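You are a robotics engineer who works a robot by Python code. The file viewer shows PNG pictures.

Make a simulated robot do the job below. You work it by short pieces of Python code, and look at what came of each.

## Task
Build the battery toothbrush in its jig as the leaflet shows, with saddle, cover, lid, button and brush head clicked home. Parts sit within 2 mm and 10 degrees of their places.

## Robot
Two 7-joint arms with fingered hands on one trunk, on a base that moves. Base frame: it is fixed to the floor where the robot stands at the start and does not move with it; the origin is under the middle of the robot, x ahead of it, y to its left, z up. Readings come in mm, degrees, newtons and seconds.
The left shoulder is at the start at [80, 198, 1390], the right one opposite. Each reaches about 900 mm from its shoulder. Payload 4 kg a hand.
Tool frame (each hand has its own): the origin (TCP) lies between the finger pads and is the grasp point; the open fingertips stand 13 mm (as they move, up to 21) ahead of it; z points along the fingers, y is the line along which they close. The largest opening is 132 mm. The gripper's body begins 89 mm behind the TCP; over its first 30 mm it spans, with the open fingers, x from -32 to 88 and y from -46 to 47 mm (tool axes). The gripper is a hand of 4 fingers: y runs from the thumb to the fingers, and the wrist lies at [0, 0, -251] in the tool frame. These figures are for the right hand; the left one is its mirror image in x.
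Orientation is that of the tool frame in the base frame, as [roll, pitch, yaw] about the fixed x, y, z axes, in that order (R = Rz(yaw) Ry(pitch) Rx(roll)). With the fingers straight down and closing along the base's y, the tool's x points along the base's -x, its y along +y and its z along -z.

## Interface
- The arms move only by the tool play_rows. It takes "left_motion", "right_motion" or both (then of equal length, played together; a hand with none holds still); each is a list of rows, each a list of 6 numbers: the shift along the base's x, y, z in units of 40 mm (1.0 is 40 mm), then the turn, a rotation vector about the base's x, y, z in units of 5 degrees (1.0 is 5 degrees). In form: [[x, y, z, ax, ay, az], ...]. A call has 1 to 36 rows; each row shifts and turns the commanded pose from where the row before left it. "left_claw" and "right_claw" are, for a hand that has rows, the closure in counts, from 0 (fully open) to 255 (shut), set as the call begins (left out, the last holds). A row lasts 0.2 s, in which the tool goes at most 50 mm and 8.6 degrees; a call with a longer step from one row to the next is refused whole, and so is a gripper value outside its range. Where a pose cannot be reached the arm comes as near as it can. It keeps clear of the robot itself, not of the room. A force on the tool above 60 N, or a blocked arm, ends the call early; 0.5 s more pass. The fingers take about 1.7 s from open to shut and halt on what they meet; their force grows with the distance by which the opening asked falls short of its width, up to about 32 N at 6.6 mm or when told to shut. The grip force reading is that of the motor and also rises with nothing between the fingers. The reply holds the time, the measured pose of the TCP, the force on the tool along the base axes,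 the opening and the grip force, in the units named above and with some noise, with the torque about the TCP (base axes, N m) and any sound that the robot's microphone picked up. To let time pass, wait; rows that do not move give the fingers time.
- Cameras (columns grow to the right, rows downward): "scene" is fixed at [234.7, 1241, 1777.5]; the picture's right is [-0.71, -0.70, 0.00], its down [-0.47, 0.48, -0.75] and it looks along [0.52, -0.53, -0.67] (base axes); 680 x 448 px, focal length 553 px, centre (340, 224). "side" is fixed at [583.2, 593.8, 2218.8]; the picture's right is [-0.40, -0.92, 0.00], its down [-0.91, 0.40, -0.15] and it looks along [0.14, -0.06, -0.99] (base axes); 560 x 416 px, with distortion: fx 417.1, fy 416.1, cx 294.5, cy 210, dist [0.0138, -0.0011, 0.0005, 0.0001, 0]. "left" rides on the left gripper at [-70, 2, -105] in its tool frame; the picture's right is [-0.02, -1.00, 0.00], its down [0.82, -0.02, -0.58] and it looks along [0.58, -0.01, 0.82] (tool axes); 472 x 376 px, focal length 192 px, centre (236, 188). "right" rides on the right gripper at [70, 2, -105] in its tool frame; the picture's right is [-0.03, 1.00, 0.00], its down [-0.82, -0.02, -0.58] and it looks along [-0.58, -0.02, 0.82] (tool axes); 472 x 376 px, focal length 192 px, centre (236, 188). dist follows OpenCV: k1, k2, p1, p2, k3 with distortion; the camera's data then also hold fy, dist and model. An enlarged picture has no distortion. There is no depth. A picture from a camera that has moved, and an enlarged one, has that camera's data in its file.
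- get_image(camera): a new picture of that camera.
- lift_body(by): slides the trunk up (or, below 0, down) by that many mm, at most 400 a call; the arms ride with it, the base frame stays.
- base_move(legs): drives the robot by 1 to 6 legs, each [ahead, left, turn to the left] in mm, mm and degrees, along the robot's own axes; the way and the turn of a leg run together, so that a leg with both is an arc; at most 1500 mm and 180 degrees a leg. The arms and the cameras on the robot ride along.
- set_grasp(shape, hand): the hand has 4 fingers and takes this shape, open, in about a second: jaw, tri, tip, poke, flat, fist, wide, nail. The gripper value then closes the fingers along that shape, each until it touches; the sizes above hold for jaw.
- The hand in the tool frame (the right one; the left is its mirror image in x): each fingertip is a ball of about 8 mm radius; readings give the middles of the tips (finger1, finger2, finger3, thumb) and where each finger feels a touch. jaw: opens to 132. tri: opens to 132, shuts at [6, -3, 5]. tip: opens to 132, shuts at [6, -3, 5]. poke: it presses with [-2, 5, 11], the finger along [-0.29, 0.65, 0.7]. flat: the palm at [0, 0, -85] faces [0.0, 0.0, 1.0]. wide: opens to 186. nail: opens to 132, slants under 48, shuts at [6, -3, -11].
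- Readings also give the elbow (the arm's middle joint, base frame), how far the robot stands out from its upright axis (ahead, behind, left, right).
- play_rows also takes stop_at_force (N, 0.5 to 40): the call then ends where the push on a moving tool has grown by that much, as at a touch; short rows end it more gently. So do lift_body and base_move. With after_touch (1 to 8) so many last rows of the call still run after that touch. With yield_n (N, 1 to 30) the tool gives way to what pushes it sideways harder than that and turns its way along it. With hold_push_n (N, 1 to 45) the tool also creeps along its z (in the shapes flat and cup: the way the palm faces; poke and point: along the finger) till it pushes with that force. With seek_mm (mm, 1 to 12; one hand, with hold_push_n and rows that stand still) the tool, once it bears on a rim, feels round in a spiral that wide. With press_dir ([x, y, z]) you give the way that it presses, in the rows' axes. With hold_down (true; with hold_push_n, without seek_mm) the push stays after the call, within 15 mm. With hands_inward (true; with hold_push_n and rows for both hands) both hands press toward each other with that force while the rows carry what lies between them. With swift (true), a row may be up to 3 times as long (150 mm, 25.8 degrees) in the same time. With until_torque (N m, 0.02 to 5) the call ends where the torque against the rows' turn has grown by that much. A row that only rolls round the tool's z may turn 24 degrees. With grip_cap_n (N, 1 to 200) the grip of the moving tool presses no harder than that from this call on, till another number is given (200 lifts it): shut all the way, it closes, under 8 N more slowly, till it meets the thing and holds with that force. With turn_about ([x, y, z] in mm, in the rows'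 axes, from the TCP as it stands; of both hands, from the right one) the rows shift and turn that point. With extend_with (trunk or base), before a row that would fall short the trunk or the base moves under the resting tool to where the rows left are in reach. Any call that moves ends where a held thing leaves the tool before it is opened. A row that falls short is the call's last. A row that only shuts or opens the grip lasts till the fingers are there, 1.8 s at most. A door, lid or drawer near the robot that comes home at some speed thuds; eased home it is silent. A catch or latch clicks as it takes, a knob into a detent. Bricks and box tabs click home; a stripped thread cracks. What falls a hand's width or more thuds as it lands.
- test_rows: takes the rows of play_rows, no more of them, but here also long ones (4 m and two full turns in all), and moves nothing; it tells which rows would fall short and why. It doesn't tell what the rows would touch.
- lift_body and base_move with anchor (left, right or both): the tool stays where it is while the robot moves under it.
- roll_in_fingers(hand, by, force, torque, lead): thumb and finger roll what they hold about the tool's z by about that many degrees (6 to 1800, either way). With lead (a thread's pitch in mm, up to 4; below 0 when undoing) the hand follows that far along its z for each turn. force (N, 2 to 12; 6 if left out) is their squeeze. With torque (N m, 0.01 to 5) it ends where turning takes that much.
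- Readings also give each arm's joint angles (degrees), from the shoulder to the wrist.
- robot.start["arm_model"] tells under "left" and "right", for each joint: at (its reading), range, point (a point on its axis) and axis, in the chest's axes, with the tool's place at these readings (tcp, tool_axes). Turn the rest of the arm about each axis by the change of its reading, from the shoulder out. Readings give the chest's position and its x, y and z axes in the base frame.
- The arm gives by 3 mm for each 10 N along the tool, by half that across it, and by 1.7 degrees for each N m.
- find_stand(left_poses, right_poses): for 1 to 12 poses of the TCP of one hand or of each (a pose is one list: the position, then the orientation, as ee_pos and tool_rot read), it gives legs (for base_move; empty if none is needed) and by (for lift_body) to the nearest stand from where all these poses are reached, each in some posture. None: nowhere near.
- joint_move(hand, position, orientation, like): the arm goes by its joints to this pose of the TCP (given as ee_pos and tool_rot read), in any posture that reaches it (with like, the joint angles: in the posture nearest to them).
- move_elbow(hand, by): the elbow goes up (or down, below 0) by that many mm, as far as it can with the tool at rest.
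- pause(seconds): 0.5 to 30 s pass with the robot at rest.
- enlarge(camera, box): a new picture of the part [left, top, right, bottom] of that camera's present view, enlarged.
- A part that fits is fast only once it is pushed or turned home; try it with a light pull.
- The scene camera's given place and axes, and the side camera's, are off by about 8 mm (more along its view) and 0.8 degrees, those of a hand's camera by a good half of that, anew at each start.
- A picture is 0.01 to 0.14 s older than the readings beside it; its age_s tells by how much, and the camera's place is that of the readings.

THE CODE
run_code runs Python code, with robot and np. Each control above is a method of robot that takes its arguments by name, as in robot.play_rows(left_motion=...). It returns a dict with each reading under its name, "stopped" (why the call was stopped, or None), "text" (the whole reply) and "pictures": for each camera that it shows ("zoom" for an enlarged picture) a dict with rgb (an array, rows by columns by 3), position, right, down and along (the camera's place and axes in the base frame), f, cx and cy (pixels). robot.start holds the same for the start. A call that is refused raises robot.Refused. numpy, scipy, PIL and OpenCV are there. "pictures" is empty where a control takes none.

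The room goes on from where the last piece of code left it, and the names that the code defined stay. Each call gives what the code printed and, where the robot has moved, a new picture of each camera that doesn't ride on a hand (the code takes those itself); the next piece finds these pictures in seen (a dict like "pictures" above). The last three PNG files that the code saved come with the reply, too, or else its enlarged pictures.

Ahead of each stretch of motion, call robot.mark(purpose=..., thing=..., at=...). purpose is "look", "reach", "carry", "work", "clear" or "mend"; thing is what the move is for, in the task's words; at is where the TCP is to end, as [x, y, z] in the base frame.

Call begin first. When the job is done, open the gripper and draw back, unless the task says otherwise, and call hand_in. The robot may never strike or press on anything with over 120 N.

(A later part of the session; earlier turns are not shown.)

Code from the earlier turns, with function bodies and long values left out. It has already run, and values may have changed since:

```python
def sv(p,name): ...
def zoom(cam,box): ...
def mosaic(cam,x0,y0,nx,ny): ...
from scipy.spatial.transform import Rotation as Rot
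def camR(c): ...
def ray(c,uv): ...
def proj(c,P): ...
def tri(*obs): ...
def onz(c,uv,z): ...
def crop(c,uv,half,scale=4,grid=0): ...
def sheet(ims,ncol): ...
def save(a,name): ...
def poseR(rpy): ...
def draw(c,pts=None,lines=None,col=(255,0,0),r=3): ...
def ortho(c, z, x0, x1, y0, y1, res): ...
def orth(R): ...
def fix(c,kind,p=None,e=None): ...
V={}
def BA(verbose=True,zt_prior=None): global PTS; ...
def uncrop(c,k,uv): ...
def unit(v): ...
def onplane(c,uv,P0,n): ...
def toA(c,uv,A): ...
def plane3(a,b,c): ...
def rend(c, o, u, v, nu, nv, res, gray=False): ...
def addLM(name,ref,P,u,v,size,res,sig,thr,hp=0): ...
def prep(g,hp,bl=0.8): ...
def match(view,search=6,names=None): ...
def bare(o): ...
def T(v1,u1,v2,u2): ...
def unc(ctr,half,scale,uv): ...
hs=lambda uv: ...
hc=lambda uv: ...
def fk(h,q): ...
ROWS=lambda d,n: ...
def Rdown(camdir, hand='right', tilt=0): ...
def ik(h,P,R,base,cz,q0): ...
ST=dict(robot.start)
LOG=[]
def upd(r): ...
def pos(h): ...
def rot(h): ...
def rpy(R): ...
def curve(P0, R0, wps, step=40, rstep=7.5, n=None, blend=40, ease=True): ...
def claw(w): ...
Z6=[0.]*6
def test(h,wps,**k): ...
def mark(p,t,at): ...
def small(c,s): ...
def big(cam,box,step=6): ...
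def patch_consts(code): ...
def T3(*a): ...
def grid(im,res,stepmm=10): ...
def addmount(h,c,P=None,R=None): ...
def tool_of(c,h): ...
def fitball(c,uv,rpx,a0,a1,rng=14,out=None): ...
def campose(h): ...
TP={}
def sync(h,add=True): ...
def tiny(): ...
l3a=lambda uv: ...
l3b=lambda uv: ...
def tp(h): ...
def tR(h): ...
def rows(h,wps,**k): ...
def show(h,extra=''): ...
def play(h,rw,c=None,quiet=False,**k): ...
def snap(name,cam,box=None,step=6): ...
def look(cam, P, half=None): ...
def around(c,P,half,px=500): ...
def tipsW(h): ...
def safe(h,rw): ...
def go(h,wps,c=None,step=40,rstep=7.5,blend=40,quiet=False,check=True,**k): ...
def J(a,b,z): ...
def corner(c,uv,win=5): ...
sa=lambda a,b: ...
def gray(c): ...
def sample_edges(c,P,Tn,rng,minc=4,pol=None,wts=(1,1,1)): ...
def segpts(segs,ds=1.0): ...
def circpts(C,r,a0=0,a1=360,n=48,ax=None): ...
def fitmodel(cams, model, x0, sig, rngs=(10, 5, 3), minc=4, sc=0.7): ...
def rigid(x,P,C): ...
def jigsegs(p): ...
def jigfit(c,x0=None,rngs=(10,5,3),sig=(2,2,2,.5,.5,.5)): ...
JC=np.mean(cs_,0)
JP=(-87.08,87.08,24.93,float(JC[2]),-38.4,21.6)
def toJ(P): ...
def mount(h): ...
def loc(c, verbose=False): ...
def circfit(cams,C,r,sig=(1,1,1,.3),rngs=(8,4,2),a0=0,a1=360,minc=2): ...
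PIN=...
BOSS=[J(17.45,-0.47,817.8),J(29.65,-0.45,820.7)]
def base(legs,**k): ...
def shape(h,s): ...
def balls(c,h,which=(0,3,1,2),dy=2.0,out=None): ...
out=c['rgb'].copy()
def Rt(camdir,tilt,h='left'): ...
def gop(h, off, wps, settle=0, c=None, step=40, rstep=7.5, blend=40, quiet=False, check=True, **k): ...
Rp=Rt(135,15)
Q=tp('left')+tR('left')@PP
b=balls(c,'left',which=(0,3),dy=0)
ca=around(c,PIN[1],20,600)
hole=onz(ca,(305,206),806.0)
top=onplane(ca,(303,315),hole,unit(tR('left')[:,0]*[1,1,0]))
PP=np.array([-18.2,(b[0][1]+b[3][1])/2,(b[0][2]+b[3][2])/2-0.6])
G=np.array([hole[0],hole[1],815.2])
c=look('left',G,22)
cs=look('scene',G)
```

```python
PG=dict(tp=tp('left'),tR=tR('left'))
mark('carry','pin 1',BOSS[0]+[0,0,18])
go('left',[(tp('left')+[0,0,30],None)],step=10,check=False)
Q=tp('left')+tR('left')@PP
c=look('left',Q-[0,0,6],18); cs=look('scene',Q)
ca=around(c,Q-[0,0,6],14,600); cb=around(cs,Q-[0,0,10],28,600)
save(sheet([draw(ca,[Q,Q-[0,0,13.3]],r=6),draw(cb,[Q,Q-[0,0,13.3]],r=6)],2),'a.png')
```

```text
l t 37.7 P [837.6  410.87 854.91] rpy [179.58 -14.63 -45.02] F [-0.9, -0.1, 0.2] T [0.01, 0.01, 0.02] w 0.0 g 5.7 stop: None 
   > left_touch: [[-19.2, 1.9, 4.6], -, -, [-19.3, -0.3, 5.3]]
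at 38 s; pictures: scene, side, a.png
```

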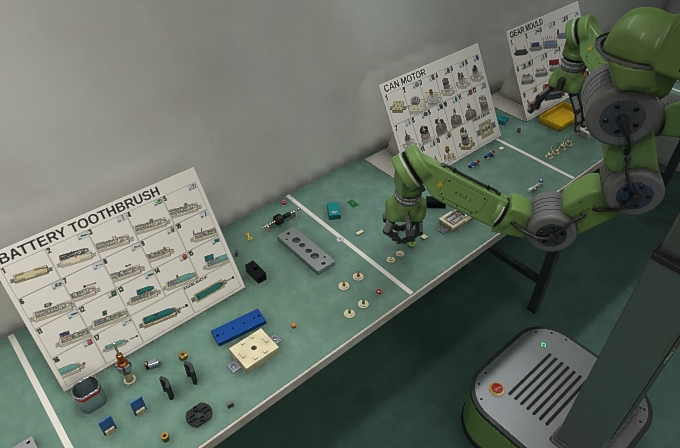

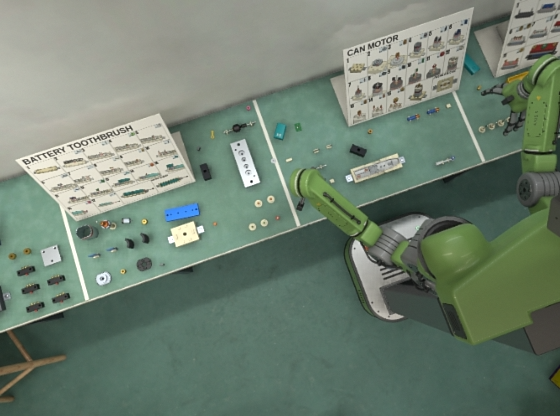

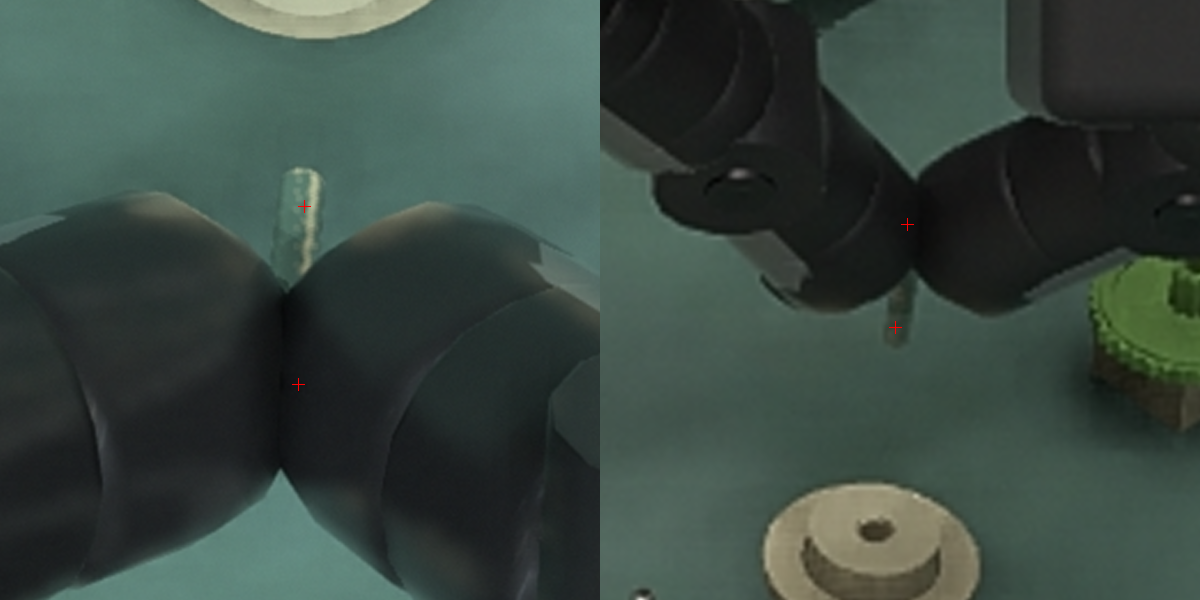

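```python
def both(wl,wr,cl=None,cr=None,settle=0,step=40,rstep=7.5,blend=40,**k):
    rl=rows('left',wl,step=step,rstep=rstep,blend=blend); rr=rows('right',wr,step=step,rstep=rstep,blend=blend); n=max(len(rl),len(rr))
    rl=rows('left',wl,step=step,rstep=rstep,blend=blend,n=n)+[Z6]*settle; rr=rows('right',wr,step=step,rstep=rstep,blend=blend,n=n)+[Z6]*settle
    t=robot.test_rows(left_motion=rl,right_motion=rr)['text']
    if 'short' in t: raise RuntimeError(t)
    a={}
    if cl is not None: a['left_claw']=cl
    if cr is not None: a['right_claw']=cr
    r=upd(robot.play_rows(left_motion=rl,right_motion=rr,**a,**k)); sync('left'); sync('right'); show('left'); show('right'); return r
# pin's lower end in the tool frame, first guess
PB=tR('left').T@(Q-[0,0,15.1]-tp('left'))
Rp=Rt(135,15)
both([(tp('left')+[0,-40,12],None),(BOSS[0]+[0,0,30]-Rp@PB,Rp),(BOSS[0]+[0,0,5]-Rp@PB,Rp)],[((783,-70,905),Rdown(-95,'right'))],step=30,blend=20,settle=2)
def views(P,half=14,cams=('left','right','scene'),px=500,pts=None,lines=None,name='a.png',lochalf=None):
    out={};ims=[]
    for k in cams:
        if k in('left','right'):
            c=look(k,J(0,0,818),100 if k=='left' else 60); c=loc(c)
        else: c=look(k,P)
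        ca=around(c,P,half if k=='left' else half*1.5,px); out[k]=ca; out[k+'_full']=c
        ims.append(draw(ca,pts,lines,r=6))
    save(sheet(ims,len(ims)),name); return out
E=tp('left')+tR('left')@PB
W=views(BOSS[0]+[0,0,4],pts=[E,BOSS[0],BOSS[1]])
print(E,W['left']['tp']+W['left']['tR']@PB,BOSS[0])
```

```text
l t 41.4 P [805.21 148.75 847.2 ] rpy [-179.94  -15.23  -45.04] F [0.4, -0.3, 0.4] T [-0.06, 0.0, -0.01] w 0.0 g 5.7 stop: None 
   > left_mean force: [0.18, -0.22, 0.26]
   > left_touch: [[-17.9, 2.3, 4.7], -, -, [-18.3, -0.8, 6.9]]
r t 41.4 P [785.81 -69.35 905.18] rpy [179.94   0.23 -94.86] F [-0.2, -0.3, -0.9] T [0.0, -0.03, -0.02] w 131.8 g 0.0 stop: None 
   > right_mean force: [-0.06, 0.02, -0.22]
[793.95 160.24 822.5 ] [793.84 160.66 822.57] [793.32 160.67 817.8 ]
at 41 s; pictures: scene, side, a.png
```

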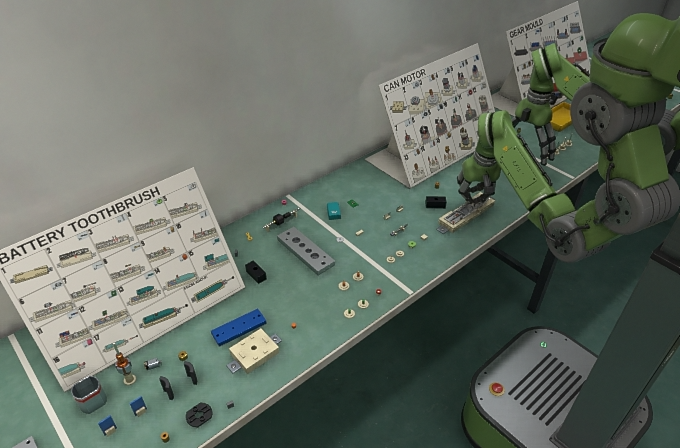

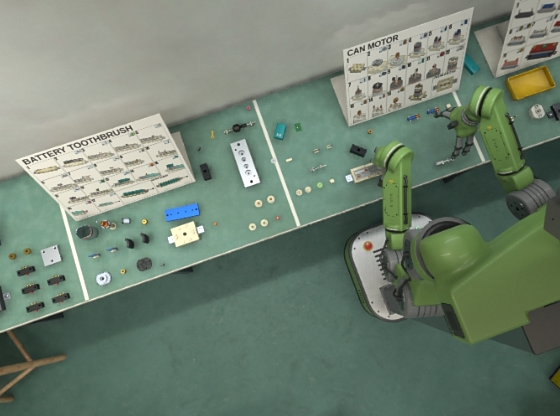

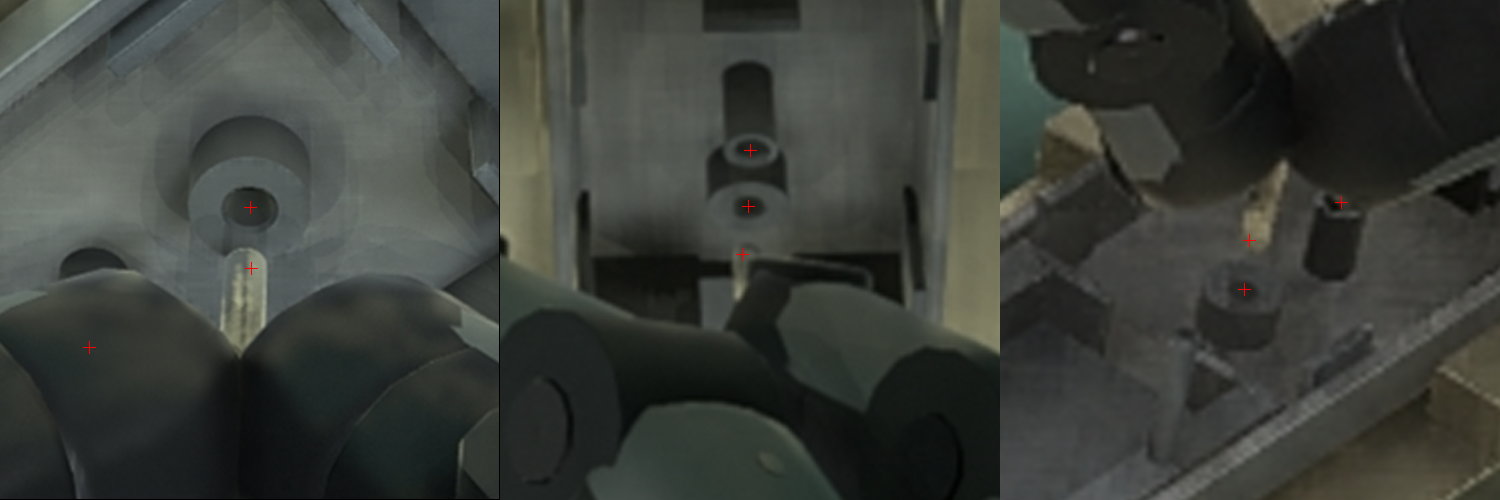

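```python
P,e=tri((W['left'],(246,260)),(W['right'],(245,250)),(W['scene'],(256,246))); print(P,e,P-BOSS[0])
P2,e=tri((W['left'],(246,260)),(W['right'],(245,250))); print(P2,e,P2-BOSS[0])
def cyl(c,A,B,r):
    ax=unit(B-A); out=[]
    n=unit(np.cross(ax,A-c['position'])); u=np.cross(n,ax)
    out+=[[A+r*n,B+r*n],[A-r*n,B-r*n]]
    p,_=circpts(A+0.3*ax,r,0,360,24,(n,u)); out.append(list(p)+[p[0]])
    p,_=circpts(A,r-0.3,0,360,24,(n,u)); out.append(list(p)+[p[0]])
    return out
Qp=W['left']['tp']+W['left']['tR']@np.array([-18.8,0.8,5.2]); print(Qp, unit(Qp-P))
ims=[]
for k in ('left','right','scene'):
    c=around(W[k+'_full'],P+[0,0,1],7,480); ims.append(c)
ims+=[draw(c,lines=cyl(c,P,Qp,1.15)) for c in ims]
save(sheet(ims,3),'a.png')
```

```text
[793.51 160.16 822.14] [0.06, 0.2, 0.23] [ 0.2  -0.51  4.34]
[793.63 160.22 822.12] [0.09, 0.09] [ 0.31 -0.45  4.32]
[792.67 160.4  837.31] [-0.06  0.02  1.  ]
at 41 s; pictures: a.png
```

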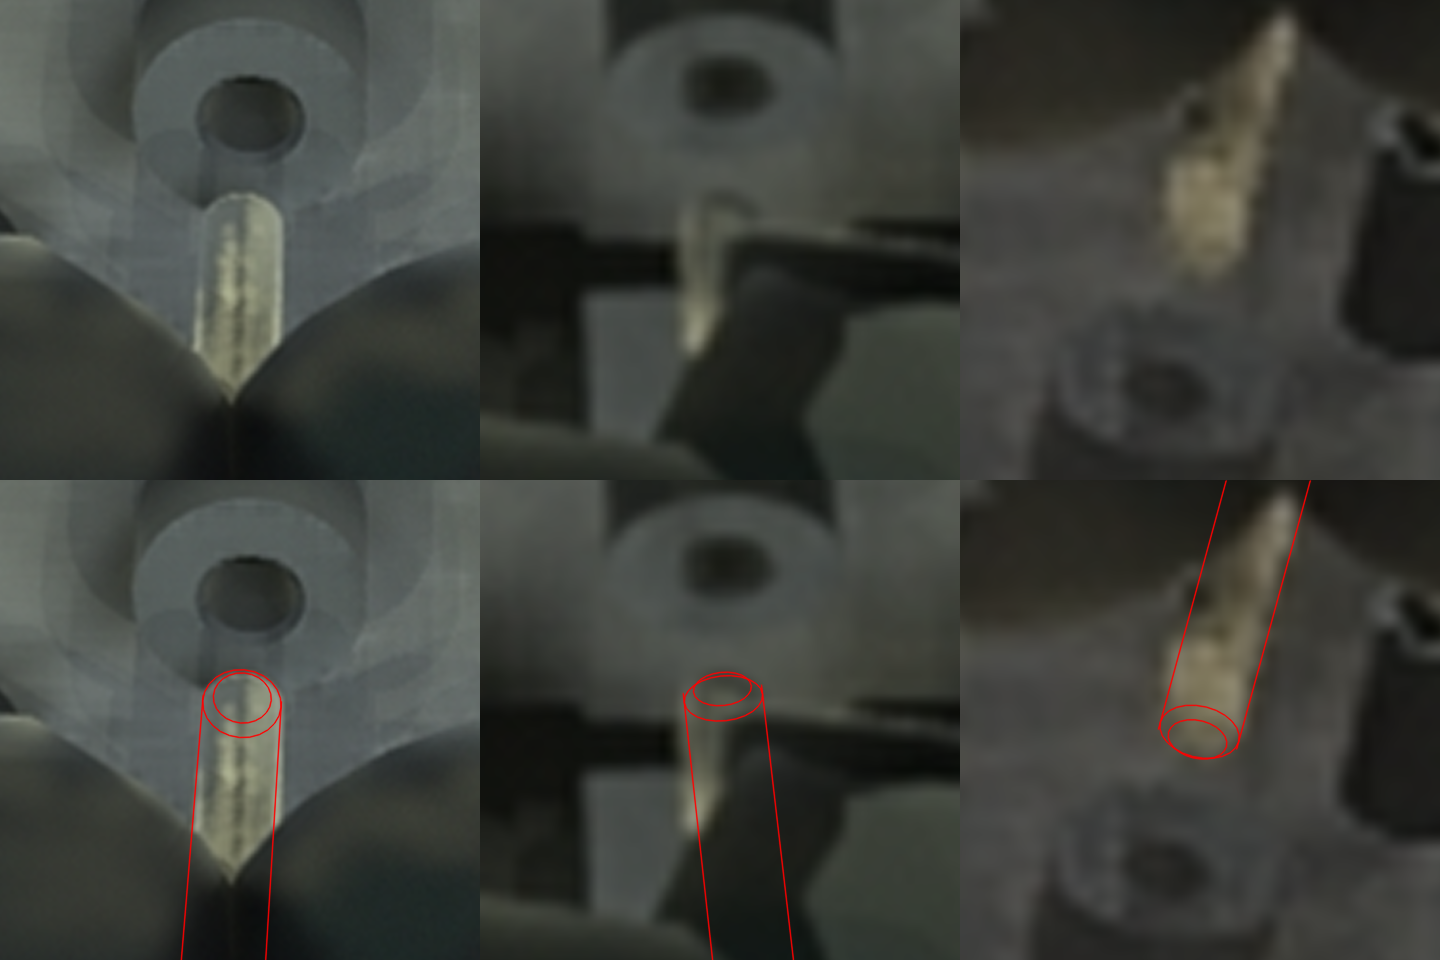

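```python
Pm=(P+P2)/2; PB=W['left']['tR'].T@(Pm-W['left']['tp']); print(PB)
def nudge(h,d,n=2,settle=1,c=None,w=None,quiet=False,**k):
    d=np.array(d,float); w=np.zeros(3) if w is None else np.array(w,float)
    return play(h,[list(map(float,np.r_[d/40/n,w/5/n]))]*n+[Z6]*settle,c,quiet,**k)
d=BOSS[0]+[0,0,0.3]-Pm; nudge('left',d,2)
c=loc(look('left',J(0,0,818),100)); E=c['tp']+c['tR']@PB; print(E-BOSS[0])
cr=loc(look('right',J(0,0,818),60))
save(sheet([around(c,BOSS[0],7,480),around(cr,BOSS[0],7,480),around(look('scene',BOSS[0]),BOSS[0],7,480)],3),'a.png')
```

```text
[-21.99   0.39  20.06]
l t 42.0 P [805.14 148.88 843.93] rpy [-179.85  -15.13  -45.03] F [-0.7, -0.2, 0.1] T [0.01, 0.0, -0.03] w 0.0 g 5.8 stop: None 
   > left_touch: [[-18.4, 1.6, 4.6], -, -, [-19.6, -1.1, 6.2]]
[-0.54 -0.42  1.  ]
at 42 s; pictures: scene, side, a.png
```

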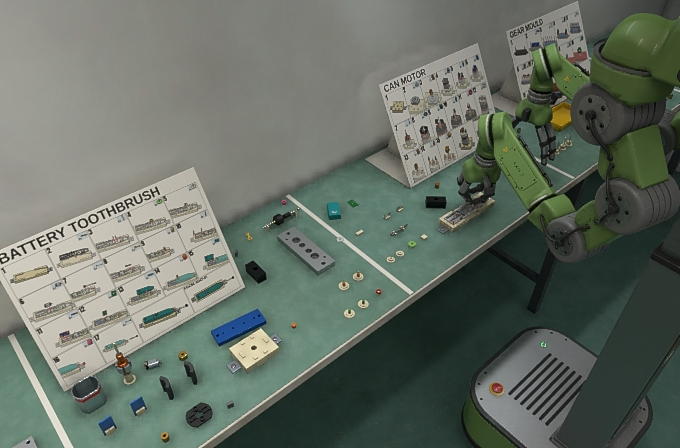

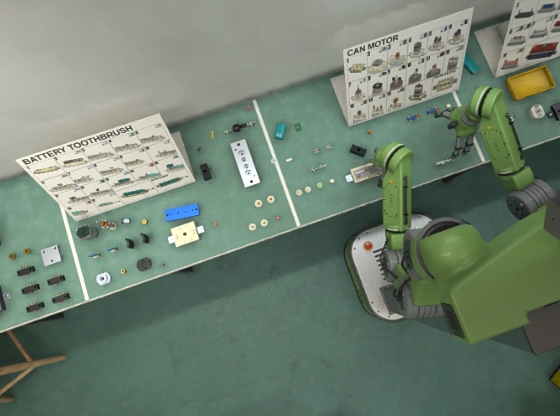

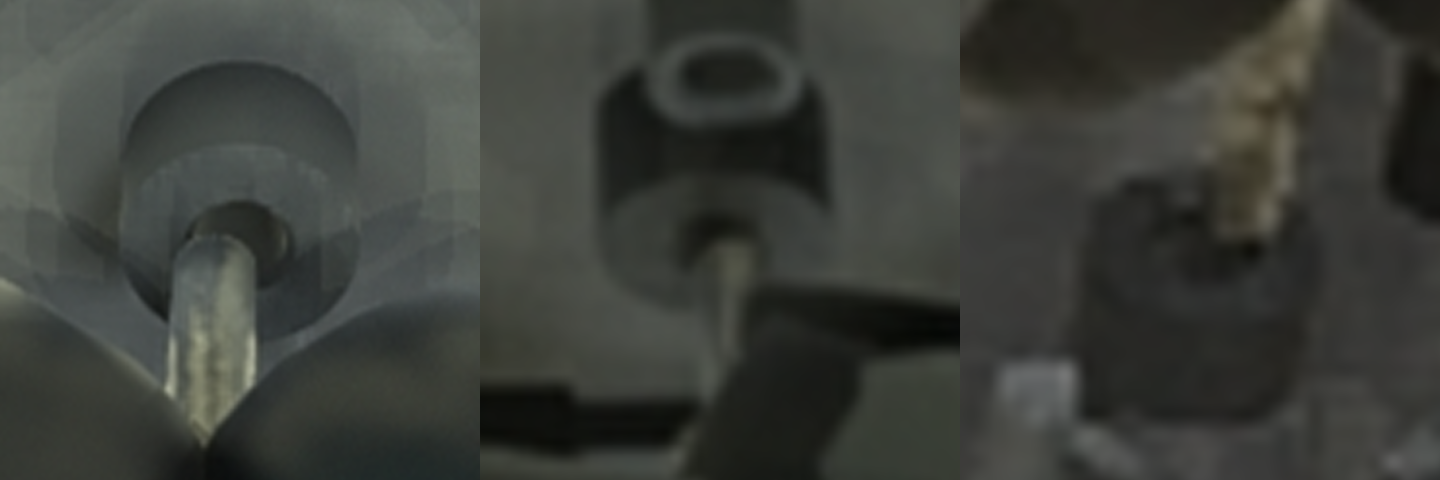

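```python
def endpt(h,off):
    c=loc(look(h,J(0,0,818),100)); return c['tp']+c['tR']@off,c
q0_=ST['left_joint angles']
nudge('left',(0.54,0.42,-0.4),1,2)
E,c=endpt('left',PB); print(E-BOSS[0],q0_,ST['left_joint angles'],ST['chest position'])
cr=loc(look('right',J(0,0,818),60))
save(sheet([around(c,BOSS[0],7,400),around(cr,BOSS[0],7,400),around(look('scene',BOSS[0]),BOSS[0],7,400)],3),'a.png')
```

```text
l t 42.7 P [804.91 150.98 844.41] rpy [-179.79  -15.12  -44.93] F [0.0, -0.5, -0.1] T [-0.02, 0.01, -0.04] w 0.0 g 6.0 stop: None 
   > left_mean force: [-0.16, -0.03, -0.44]
   > left_touch: [[-17.8, 2.3, 5.4], -, -, [-19.0, -1.1, 5.9]]
[-0.36  0.35  0.61] [-15.0, -37.8, 53.9, 96.5, 48.6, -122.4, -71.3] [-14.8, -37.8, 53.8, 96.5, 48.6, -122.3, -71.5] [403.9, 97.0, 1287.0]
at 43 s; pictures: scene, side, a.png
```

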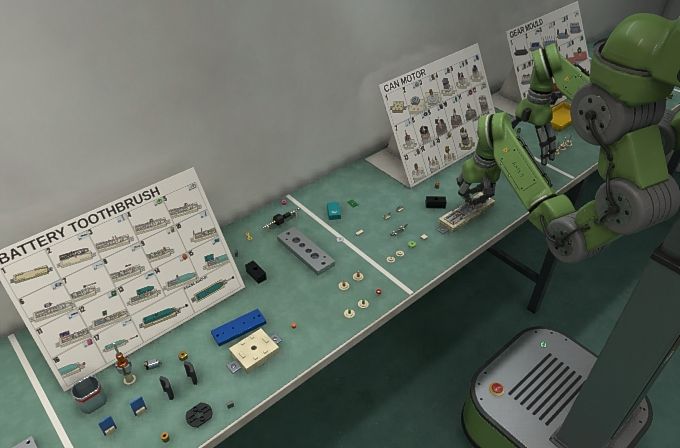

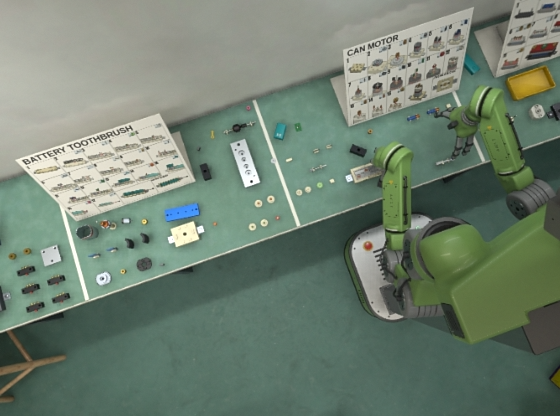

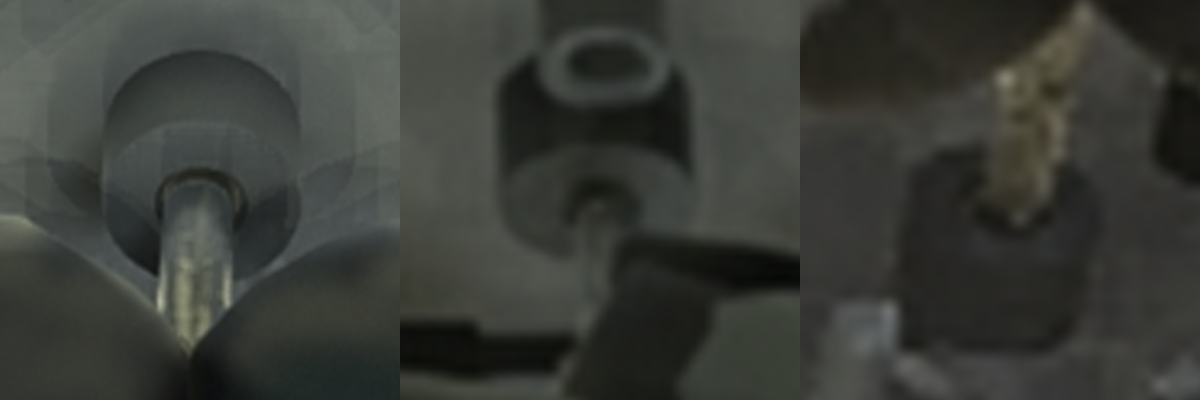

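```python
def loc(c,verbose=False,sig=(.9,.9,.9,.12,.12,.12)):
    h=c['kind']; P,Tn=segpts(jigsegs(JP),1.0); C=np.array(c['position'])
    x,q=fitmodel([c],lambda x,c:(rigid(x,P,C),Tn),np.zeros(6),sig,rngs=(18,9,4,3) if np.linalg.norm(C-JC)<220 else (9,4,3),sc=0.4)
    Rx=Rot.from_rotvec(np.radians(x[3:])).as_matrix()
    inv=lambda Q: Rx.T@(Q-C-x[:3])+C
    d=dict(c); d['position']=inv(C); d['right'],d['down'],d['along']=camR(c)@Rx
    p,R=tool_of(c,h); d['tp']=inv(p); d['tR']=Rx.T@R; d['q']=q
    if verbose or q[1]<0.6: print('loc',h,x,q)
    return d
c=loc(look('left',J(0,0,818),100),True); print(c['tp']+c['tR']@PB-BOSS[0])
mark('work','pin 1',tp('left')-[0,0,4.5])
nudge('left',(0.1,0,-4.4),4,2,stop_at_force=2.5)
E,c=endpt('left',PB); print(E-BOSS[0],c['q'])
cr=loc(look('right',J(0,0,818),60))
save(sheet([around(c,BOSS[0],14,450),around(cr,BOSS[0],20,450),around(look('scene',BOSS[0]),BOSS[0],20,450)],3),'a.png')
```

```text
loc left [ 0.41  1.49  0.99 -0.12  0.05  0.03] (189, 0.9, 0.18)
[-0.3   0.1   0.45]
l t 44.1 P [805.73 149.78 838.99] rpy [-179.84  -14.98  -45.  ] F [-0.3, -0.4, 0.4] T [-0.05, 0.03, 0.01] w 0.0 g 6.2 stop: None 
   > left_mean force: [0.26, 0.21, 1.14]
   > left_touch: [[-17.9, 2.0, 4.3], -, -, [-19.6, -0.9, 6.2]]
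[ 0.34  0.08 -4.11] (186, 0.88, 0.21)
at 44 s; pictures: scene, side, a.png
```

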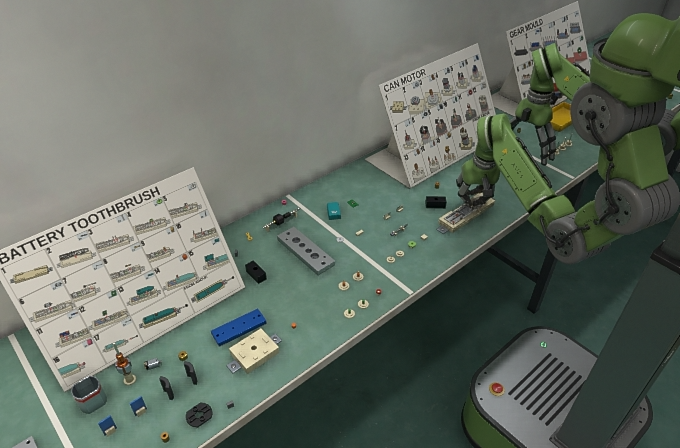

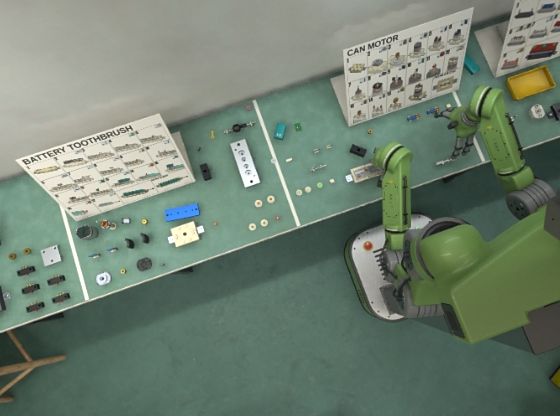

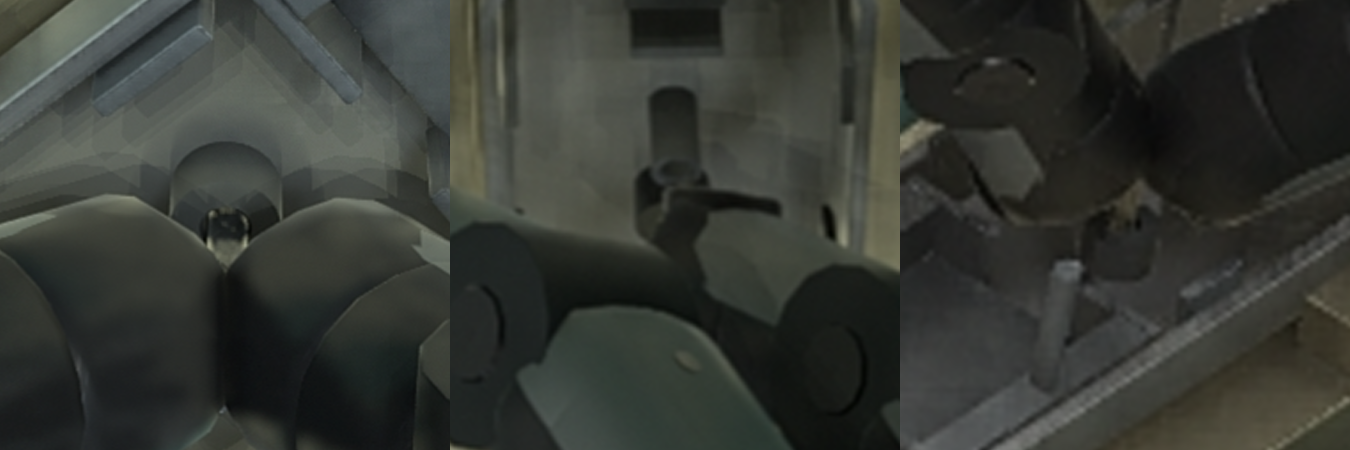

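```python
mark('clear','pin 1',tp('left')+[0,0,30])
play('left',[Z6,Z6],c=claw(9),quiet=True); show('left'); print(ST['left_fingertips'])
mark('reach','pin 2',PIN[0]+[0,0,7])
Rp=Rt(85,15); PP=np.array([-18.5,0.3,5.2]); Q=tp('left')+tR('left')@PP
gop('left',PP,[(Q+[0,0,32],None),(PIN[0]+[0,0,45],Rp),(PIN[0]+[0,0,7],Rp)],step=32,blend=22,settle=1)
c=look('left',PIN[0],22); Q=tp('left')+tR('left')@PP
ca=around(c,PIN[0],15,450)
cr=loc(look('right',J(0,0,818),60)); cs=look('scene',BOSS[0])
L=[[BOSS[0],BOSS[0]+[0,0,13.9]]]
save(sheet([draw(ca,[PIN[0]+[0,0,0.9],PIN[0]-[0,0,11.3],Q],r=6),draw(around(cr,BOSS[0]+[0,0,6],20,450),L[0],r=6),draw(around(cs,BOSS[0]+[0,0,6],20,450),L[0],r=6)],3),'a.png')
```

```text
l t 45.8 P [805.29 149.51 839.12] rpy [-179.84  -15.    -44.96] F [-0.7, 0.0, 0.4] T [-0.03, 0.0, 0.02] w 8.2 g 0.0 stop: None 
   > left_mean force: [-0.6, -0.28, 0.82]
[[-18.3, 8.4, 3.2], [17.6, 6.7, 4.3], [17.8, -7.5, 3.0], [-17.5, -8.7, 4.1]]
l t 49.3 P [827.11 439.19 832.64] rpy [-179.76  -15.49  -95.02] F [-0.8, 0.5, -0.5] T [0.03, -0.04, 0.02] w 8.7 g 0.0 stop: None pt [828.27 455.58 822.69]
at 49 s; pictures: scene, side, a.png
```

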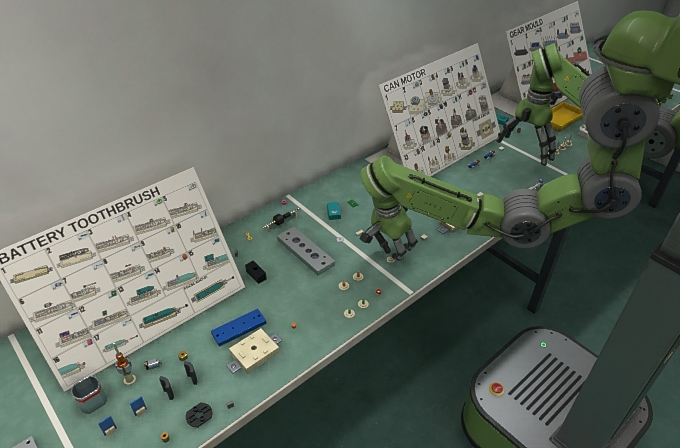

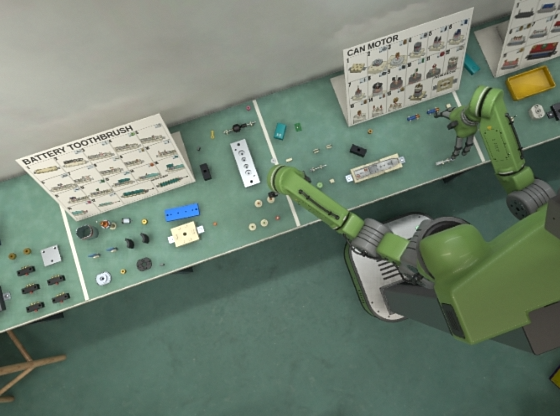

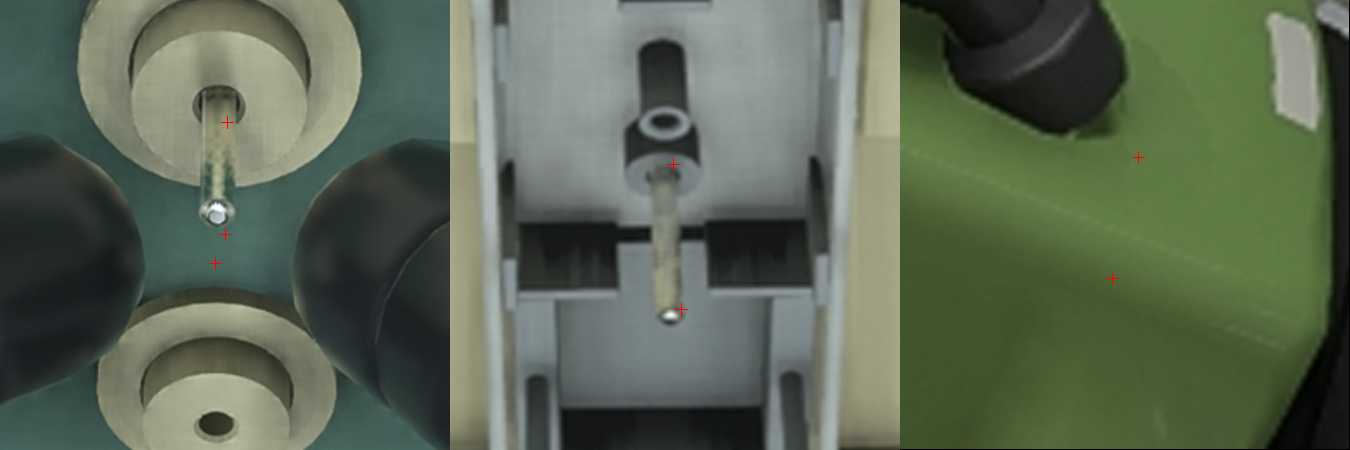

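```python
VAR={'left':0.4,'right':0.4}
def sync(h,add=True,d=None):
    c=campose(h); p,R=tool_of(c,h); m=0.55*p+0.45*pos(h); mv=0.25
    if d is None or ST['stopped'] or np.linalg.norm(TP[h][0]+d-m)>3.0: TP[h]=(m,R); VAR[h]=mv
    else:
        v=VAR[h]+(0.25+0.002*np.linalg.norm(d))**2; k=v/(v+mv); q=TP[h][0]+d
        TP[h]=(q+k*(m-q),R); VAR[h]=(1-k)*v
    return TP[h]
def play(h,rw,c=None,quiet=False,**k):
    a={h+'_motion':rw}
    if c is not None: a[h+'_claw']=int(c)
    r=upd(robot.play_rows(**a,**k))
    free=not any(x in k for x in('hold_push_n','yield_n','extend_with','turn_about'))
    sync(h,d=np.sum(rw,0)[:3]*40 if free else None)
    if not quiet: show(h)
    return r
def refix(c):
    # put a hand camera where the filtered tool pose says
    h=c['kind']; p,R=tool_of(c,h); d=dict(c); d['position']=c['position']+tp(h)-p; d['tp']=tp(h); d['tR']=R; return d
def setpose(h,c): TP[h]=(c['tp'].copy(),c['tR'].copy()); VAR[h]=0.02
def shift(c,d):
    e=dict(c); e['position']=c['position']+d
    if 'tp' in c: e['tp']=c['tp']+d
    return e
def holder(x,c):
    a=circpts([x[0],x[1],x[2]],x[3]); b=circpts([x[0],x[1],x[2]-x[5]],x[4]); return np.vstack([a[0],b[0]]),np.vstack([a[1],b[1]])
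x,q=fitmodel([V['SA'],V['CA'],V['L8']],holder,[*PIN[0][:2],806,6.5,10.5,4.2],[1,1,1,.5,.5,.5],rngs=(5,3,2)); print(x,q); HX=x
c=look('left',PIN[0],26); c['tp'],c['tR']=tool_of(c,'left')
x,q=fitmodel([c],holder,[*onz(ca,(218,105),806),*HX[3:]],[1,1,1,1e-3,1e-3,1e-3],rngs=(6,3,2)); print(x,q,pos('left')-c['tp'])
c=shift(c,HX[:3]-x[:3]); setpose('left',c); print('pinch now',tp('left')+tR('left')@PP)
G=np.array([HX[0],HX[1],815.4])
gop('left',PP,[(G,None)],step=5,check=False,settle=1)
play('left',[Z6],c=255,grip_cap_n=6)
PG=dict(tp=tp('left'),tR=tR('left')); PB=tR('left').T@(np.array([HX[0],HX[1],800.1])-tp('left')); print(PB)
tiny()
```

```text
[829.42 454.44 805.83   6.19  10.2    3.97] (240, 0.82, 0.33)
[828.18 454.8  804.98   6.19  10.2    3.97] (81, 1.0, 0.1) [-0.41 -0.89  1.06]
pinch now [829.51 455.22 823.54]
l t 50.3 P [828.03 438.04 825.44] rpy [-179.75  -15.56  -95.09] F [-0.9, 0.2, 0.0] T [0.0, 0.05, 0.0] w 8.7 g 0.0 stop: None pt [829.21 454.43 815.47]
l t 51.2 P [827.85 438.04 825.6 ] rpy [-179.72  -15.53  -95.09] F [-0.4, -0.5, 0.1] T [-0.05, -0.01, 0.01] w 0.1 g 6.4 stop: None 
   > left_mean force: [0.14, -0.15, -0.08]
   > left_touch: [[-19.8, 2.9, 5.7], -, -, [-20.3, 0.0, 5.3]]
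[-22.7   -0.02  20.15]
at 51 s; pictures: scene, side, z.png
```

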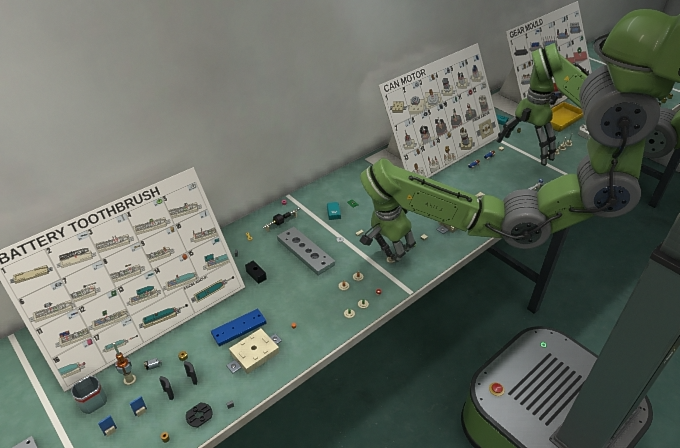

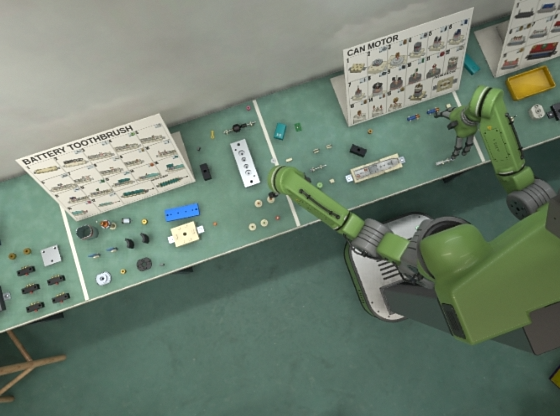

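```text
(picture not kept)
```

```python
mark('carry','pin 2',BOSS[1]+[0,0,15])
E=tp('left')+tR('left')@PB; Rp=Rot.from_euler('z',-25,degrees=True).as_matrix()@tR('left')
gop('left',PB,[(E+[0,0,50],None),(BOSS[1]+[0,0,32],Rp),(BOSS[1]+[0,0,3.5],Rp)],step=30,blend=16,settle=2)
def loc(c,verbose=False,sig=(.9,.9,.9,.12,.12,.12)):
    h=c['kind']; c0=c; c=refix(c); P,Tn=segpts(jigsegs(JP),1.0); C=np.array(c['position'])
    mdl=lambda x,c:(rigid(x,P,C),Tn); k=c['f']/np.linalg.norm(C-JC); best=None
    for rg in ((2.2*k,1.1*k,4,3),(1.1*k,4,3),(3.5*k,2*k,k,4,3)):
        x,q=fitmodel([c],mdl,np.zeros(6),sig,rngs=rg,sc=0.4)
        if best is None or q[0]*q[1]>best[1][0]*best[1][1]: best=(x,q)
        if q[1]>0.9 and q[2]<0.25: break
    x,q=best
    Rx=Rot.from_rotvec(np.radians(x[3:])).as_matrix()
    inv=lambda Q: Rx.T@(Q-C-x[:3])+C
    d=dict(c); d['position']=inv(C); d['right'],d['down'],d['along']=camR(c)@Rx
    d['tp']=inv(c['tp']); d['tR']=Rx.T@c['tR']; d['q']=q
    if verbose or q[1]<0.7: print('loc',h,x,q)
    return d
def jview(h,verbose=False):
    sync(h,False,d=np.zeros(3)) if h=='right' and not ST['stopped'] else None
    c=look(h,J(0,0,818),100)
    c=loc(c,verbose)
    if c['q'][1]>0.7: setpose(h,c)
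    return c
def views(P,half=10,cams=('left','right','scene'),px=500,pts=None,lines=None,name='a.png',verbose=False):
    out={};ims=[]
    for k in cams:
        c=jview(k,verbose) if k in('left','right') else look(k,P)
        ca=around(c,P,half,px); out[k]=ca; out[k+'_full']=c
    for k in cams:
        ims.append(draw(out[k],pts() if callable(pts) else pts,lines(out[k]) if callable(lines) else lines,r=6))
    save(sheet(ims,len(ims)),name); return out
W=views(BOSS[1]+[0,0,2],8,pts=lambda:[tp('left')+tR('left')@PB,BOSS[1]],verbose=True)
print(tp('left')+tR('left')@PB-BOSS[1])
```

```text
l t 54.7 P [783.37 134.47 848.93] rpy [-179.96  -15.25 -119.91] F [0.1, -0.3, -0.9] T [0.0, -0.01, 0.01] w 0.1 g 6.3 stop: None pt [791.67 148.84 823.52]
   > left_mean force: [0.09, -0.16, -0.24]
loc left [0.73 2.84 2.06 0.11 0.04 0.  ] (107, 0.99, 0.06)
loc right [ 0.42  0.66  2.58 -0.29  0.04  0.07] (176, 0.96, 0.12)
[-1.29 -2.72  0.87]
at 55 s; pictures: scene, side, a.png
```

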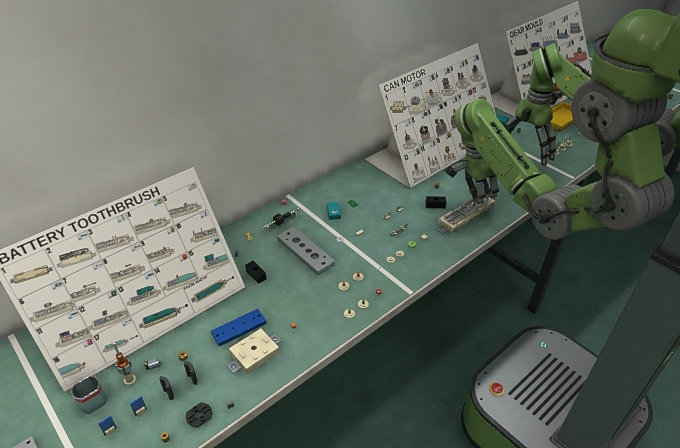

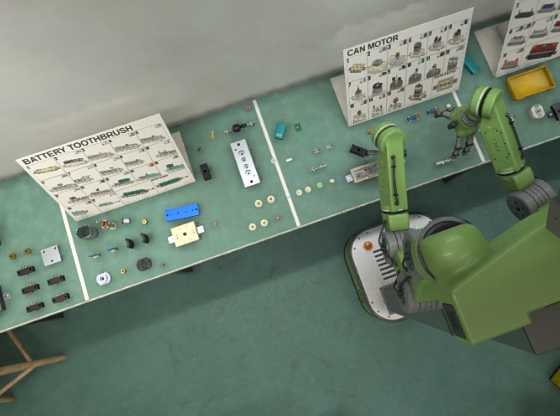

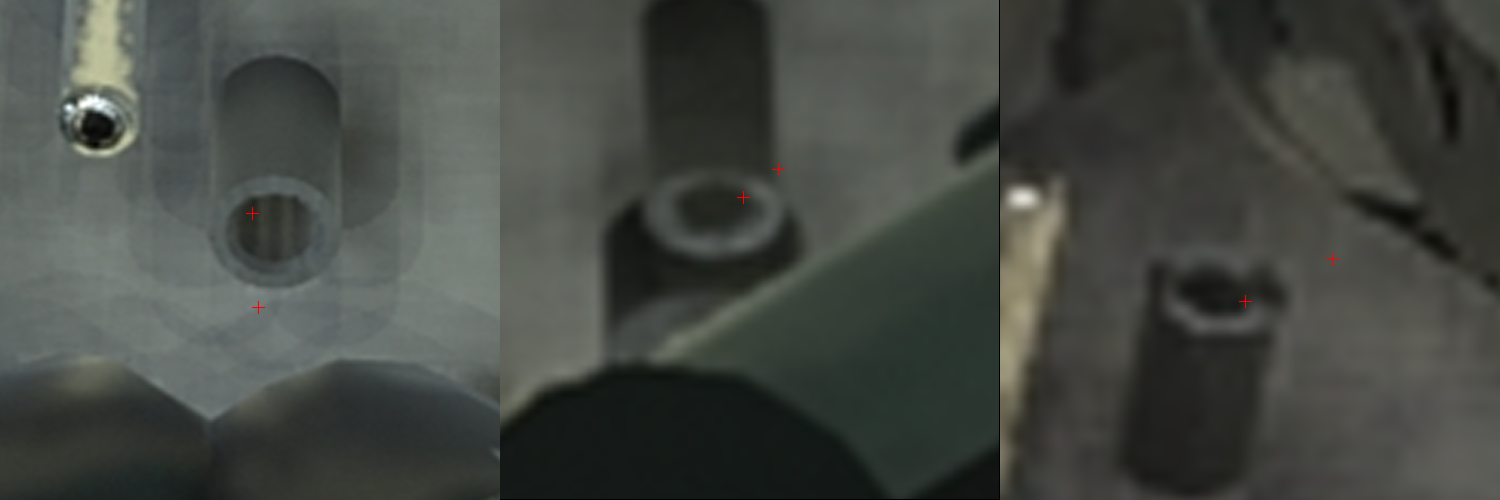

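```python
cs=look('scene',np.array([820,380,805.]),120); cd=look('side',np.array([820,380,805.]),130)
save(sheet([around(cs,np.array([822,390,805.]),(110,75),900),around(cd,np.array([822,390,805.]),(110,75),900)],2),'a.png')
c=snap('tmp','left'); save(small(c,0.45),'b.png')
for l in LOG[-3:]: print(l['text'].replace('\n',' | ')[:700]); print()
```

```text
time: 50.3 | left_ee_pos: [828.0, 437.4, 824.6] | left_tool_rot: [-179.7, -15.5, -95.1] | left_ft_force: [-0.9, 0.2, 0.0] | left_ft_torque: [0.0, 0.05, 0.0] | left_width: 8.7 | left_grip_force: 0.0 | left_shape: tip | left_fingertips: [[-18.6, 12.9, 5.2], [17.3, 13.1, 4.8], [18.3, -12.2, 4.8], [-17.7, -12.7, 5.5]] | left_joint angles: [37.8, -11.7, 48.1, 70.3, 80.0, -155.3, -146.8] | left_elbow: [575.6, 338.8, 1016.4] | right_ee_pos: [786.9, -67.9, 904.1] | right_tool_rot: [-179.9, 0.0, -94.8] | right_ft_force: [0.1, 0.8, 0.2] | right_ft_torque: [-0.02, 0.02, 0.02] | right_width: 131.8 | right_grip_force: 0.0 | right_shape: jaw | right_fingertips: [[17.5, 74.0, 5.5], [-18.0, 73.8, 5.3], [-18

time: 51.2 | left_ee_pos: [828.1, 437.4, 824.8] | left_tool_rot: [-179.7, -15.5, -95.1] | left_ft_force: [-0.4, -0.5, 0.1] | left_mean force: [0.14, -0.15, -0.08] | left_ft_torque: [-0.05, -0.01, 0.01] | left_width: 0.1 | left_grip_force: 6.4 | left_shape: tip | left_fingertips: [[-18.3, 9.0, 6.6], [18.0, 6.7, 5.6], [18.5, -5.6, 5.0], [-17.6, -5.1, 5.9]] | left_touch: [[-19.8, 2.9, 5.7], -, -, [-20.3, 0.0, 5.3]] | left_joint angles: [37.7, -11.7, 48.1, 70.4, 80.0, -155.3, -146.8] | left_elbow: [575.6, 338.8, 1016.4] | right_ee_pos: [786.9, -67.9, 904.0] | right_tool_rot: [180.0, 0.0, -94.8] | right_ft_force: [0.0, 0.4, 0.6] | right_mean force: [0.03, 0.05, 0.1] | right_ft_torque: [-0.01, 0.0

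time: 54.7 | left_ee_pos: [783.2, 133.8, 848.8] | left_tool_rot: [-179.9, -15.3, -120.0] | left_ft_force: [0.1, -0.3, -0.9] | left_mean force: [0.09, -0.16, -0.24] | left_ft_torque: [0.0, -0.01, 0.01] | left_width: 0.1 | left_grip_force: 6.3 | left_shape: tip | left_fingertips: [[-17.6, 6.4, 4.8], [18.5, 6.7, 4.3], [18.0, -5.9, 3.8], [-17.7, -3.6, 5.7]] | left_joint angles: [-12.1, -31.9, 63.9, 77.0, 74.2, -145.5, -129.4] | left_elbow: [528.6, 277.2, 1029.4] | right_ee_pos: [786.7, -68.4, 904.1] | right_tool_rot: [-179.9, 0.0, -94.8] | right_ft_force: [1.1, 0.0, 0.1] | right_mean force: [-0.14, 0.19, -0.02] | right_ft_torque: [0.0, 0.0, 0.0] | right_width: 131.8 | right_grip_force: 0.1 | rig
at 55 s; pictures: a.png, b.png
```

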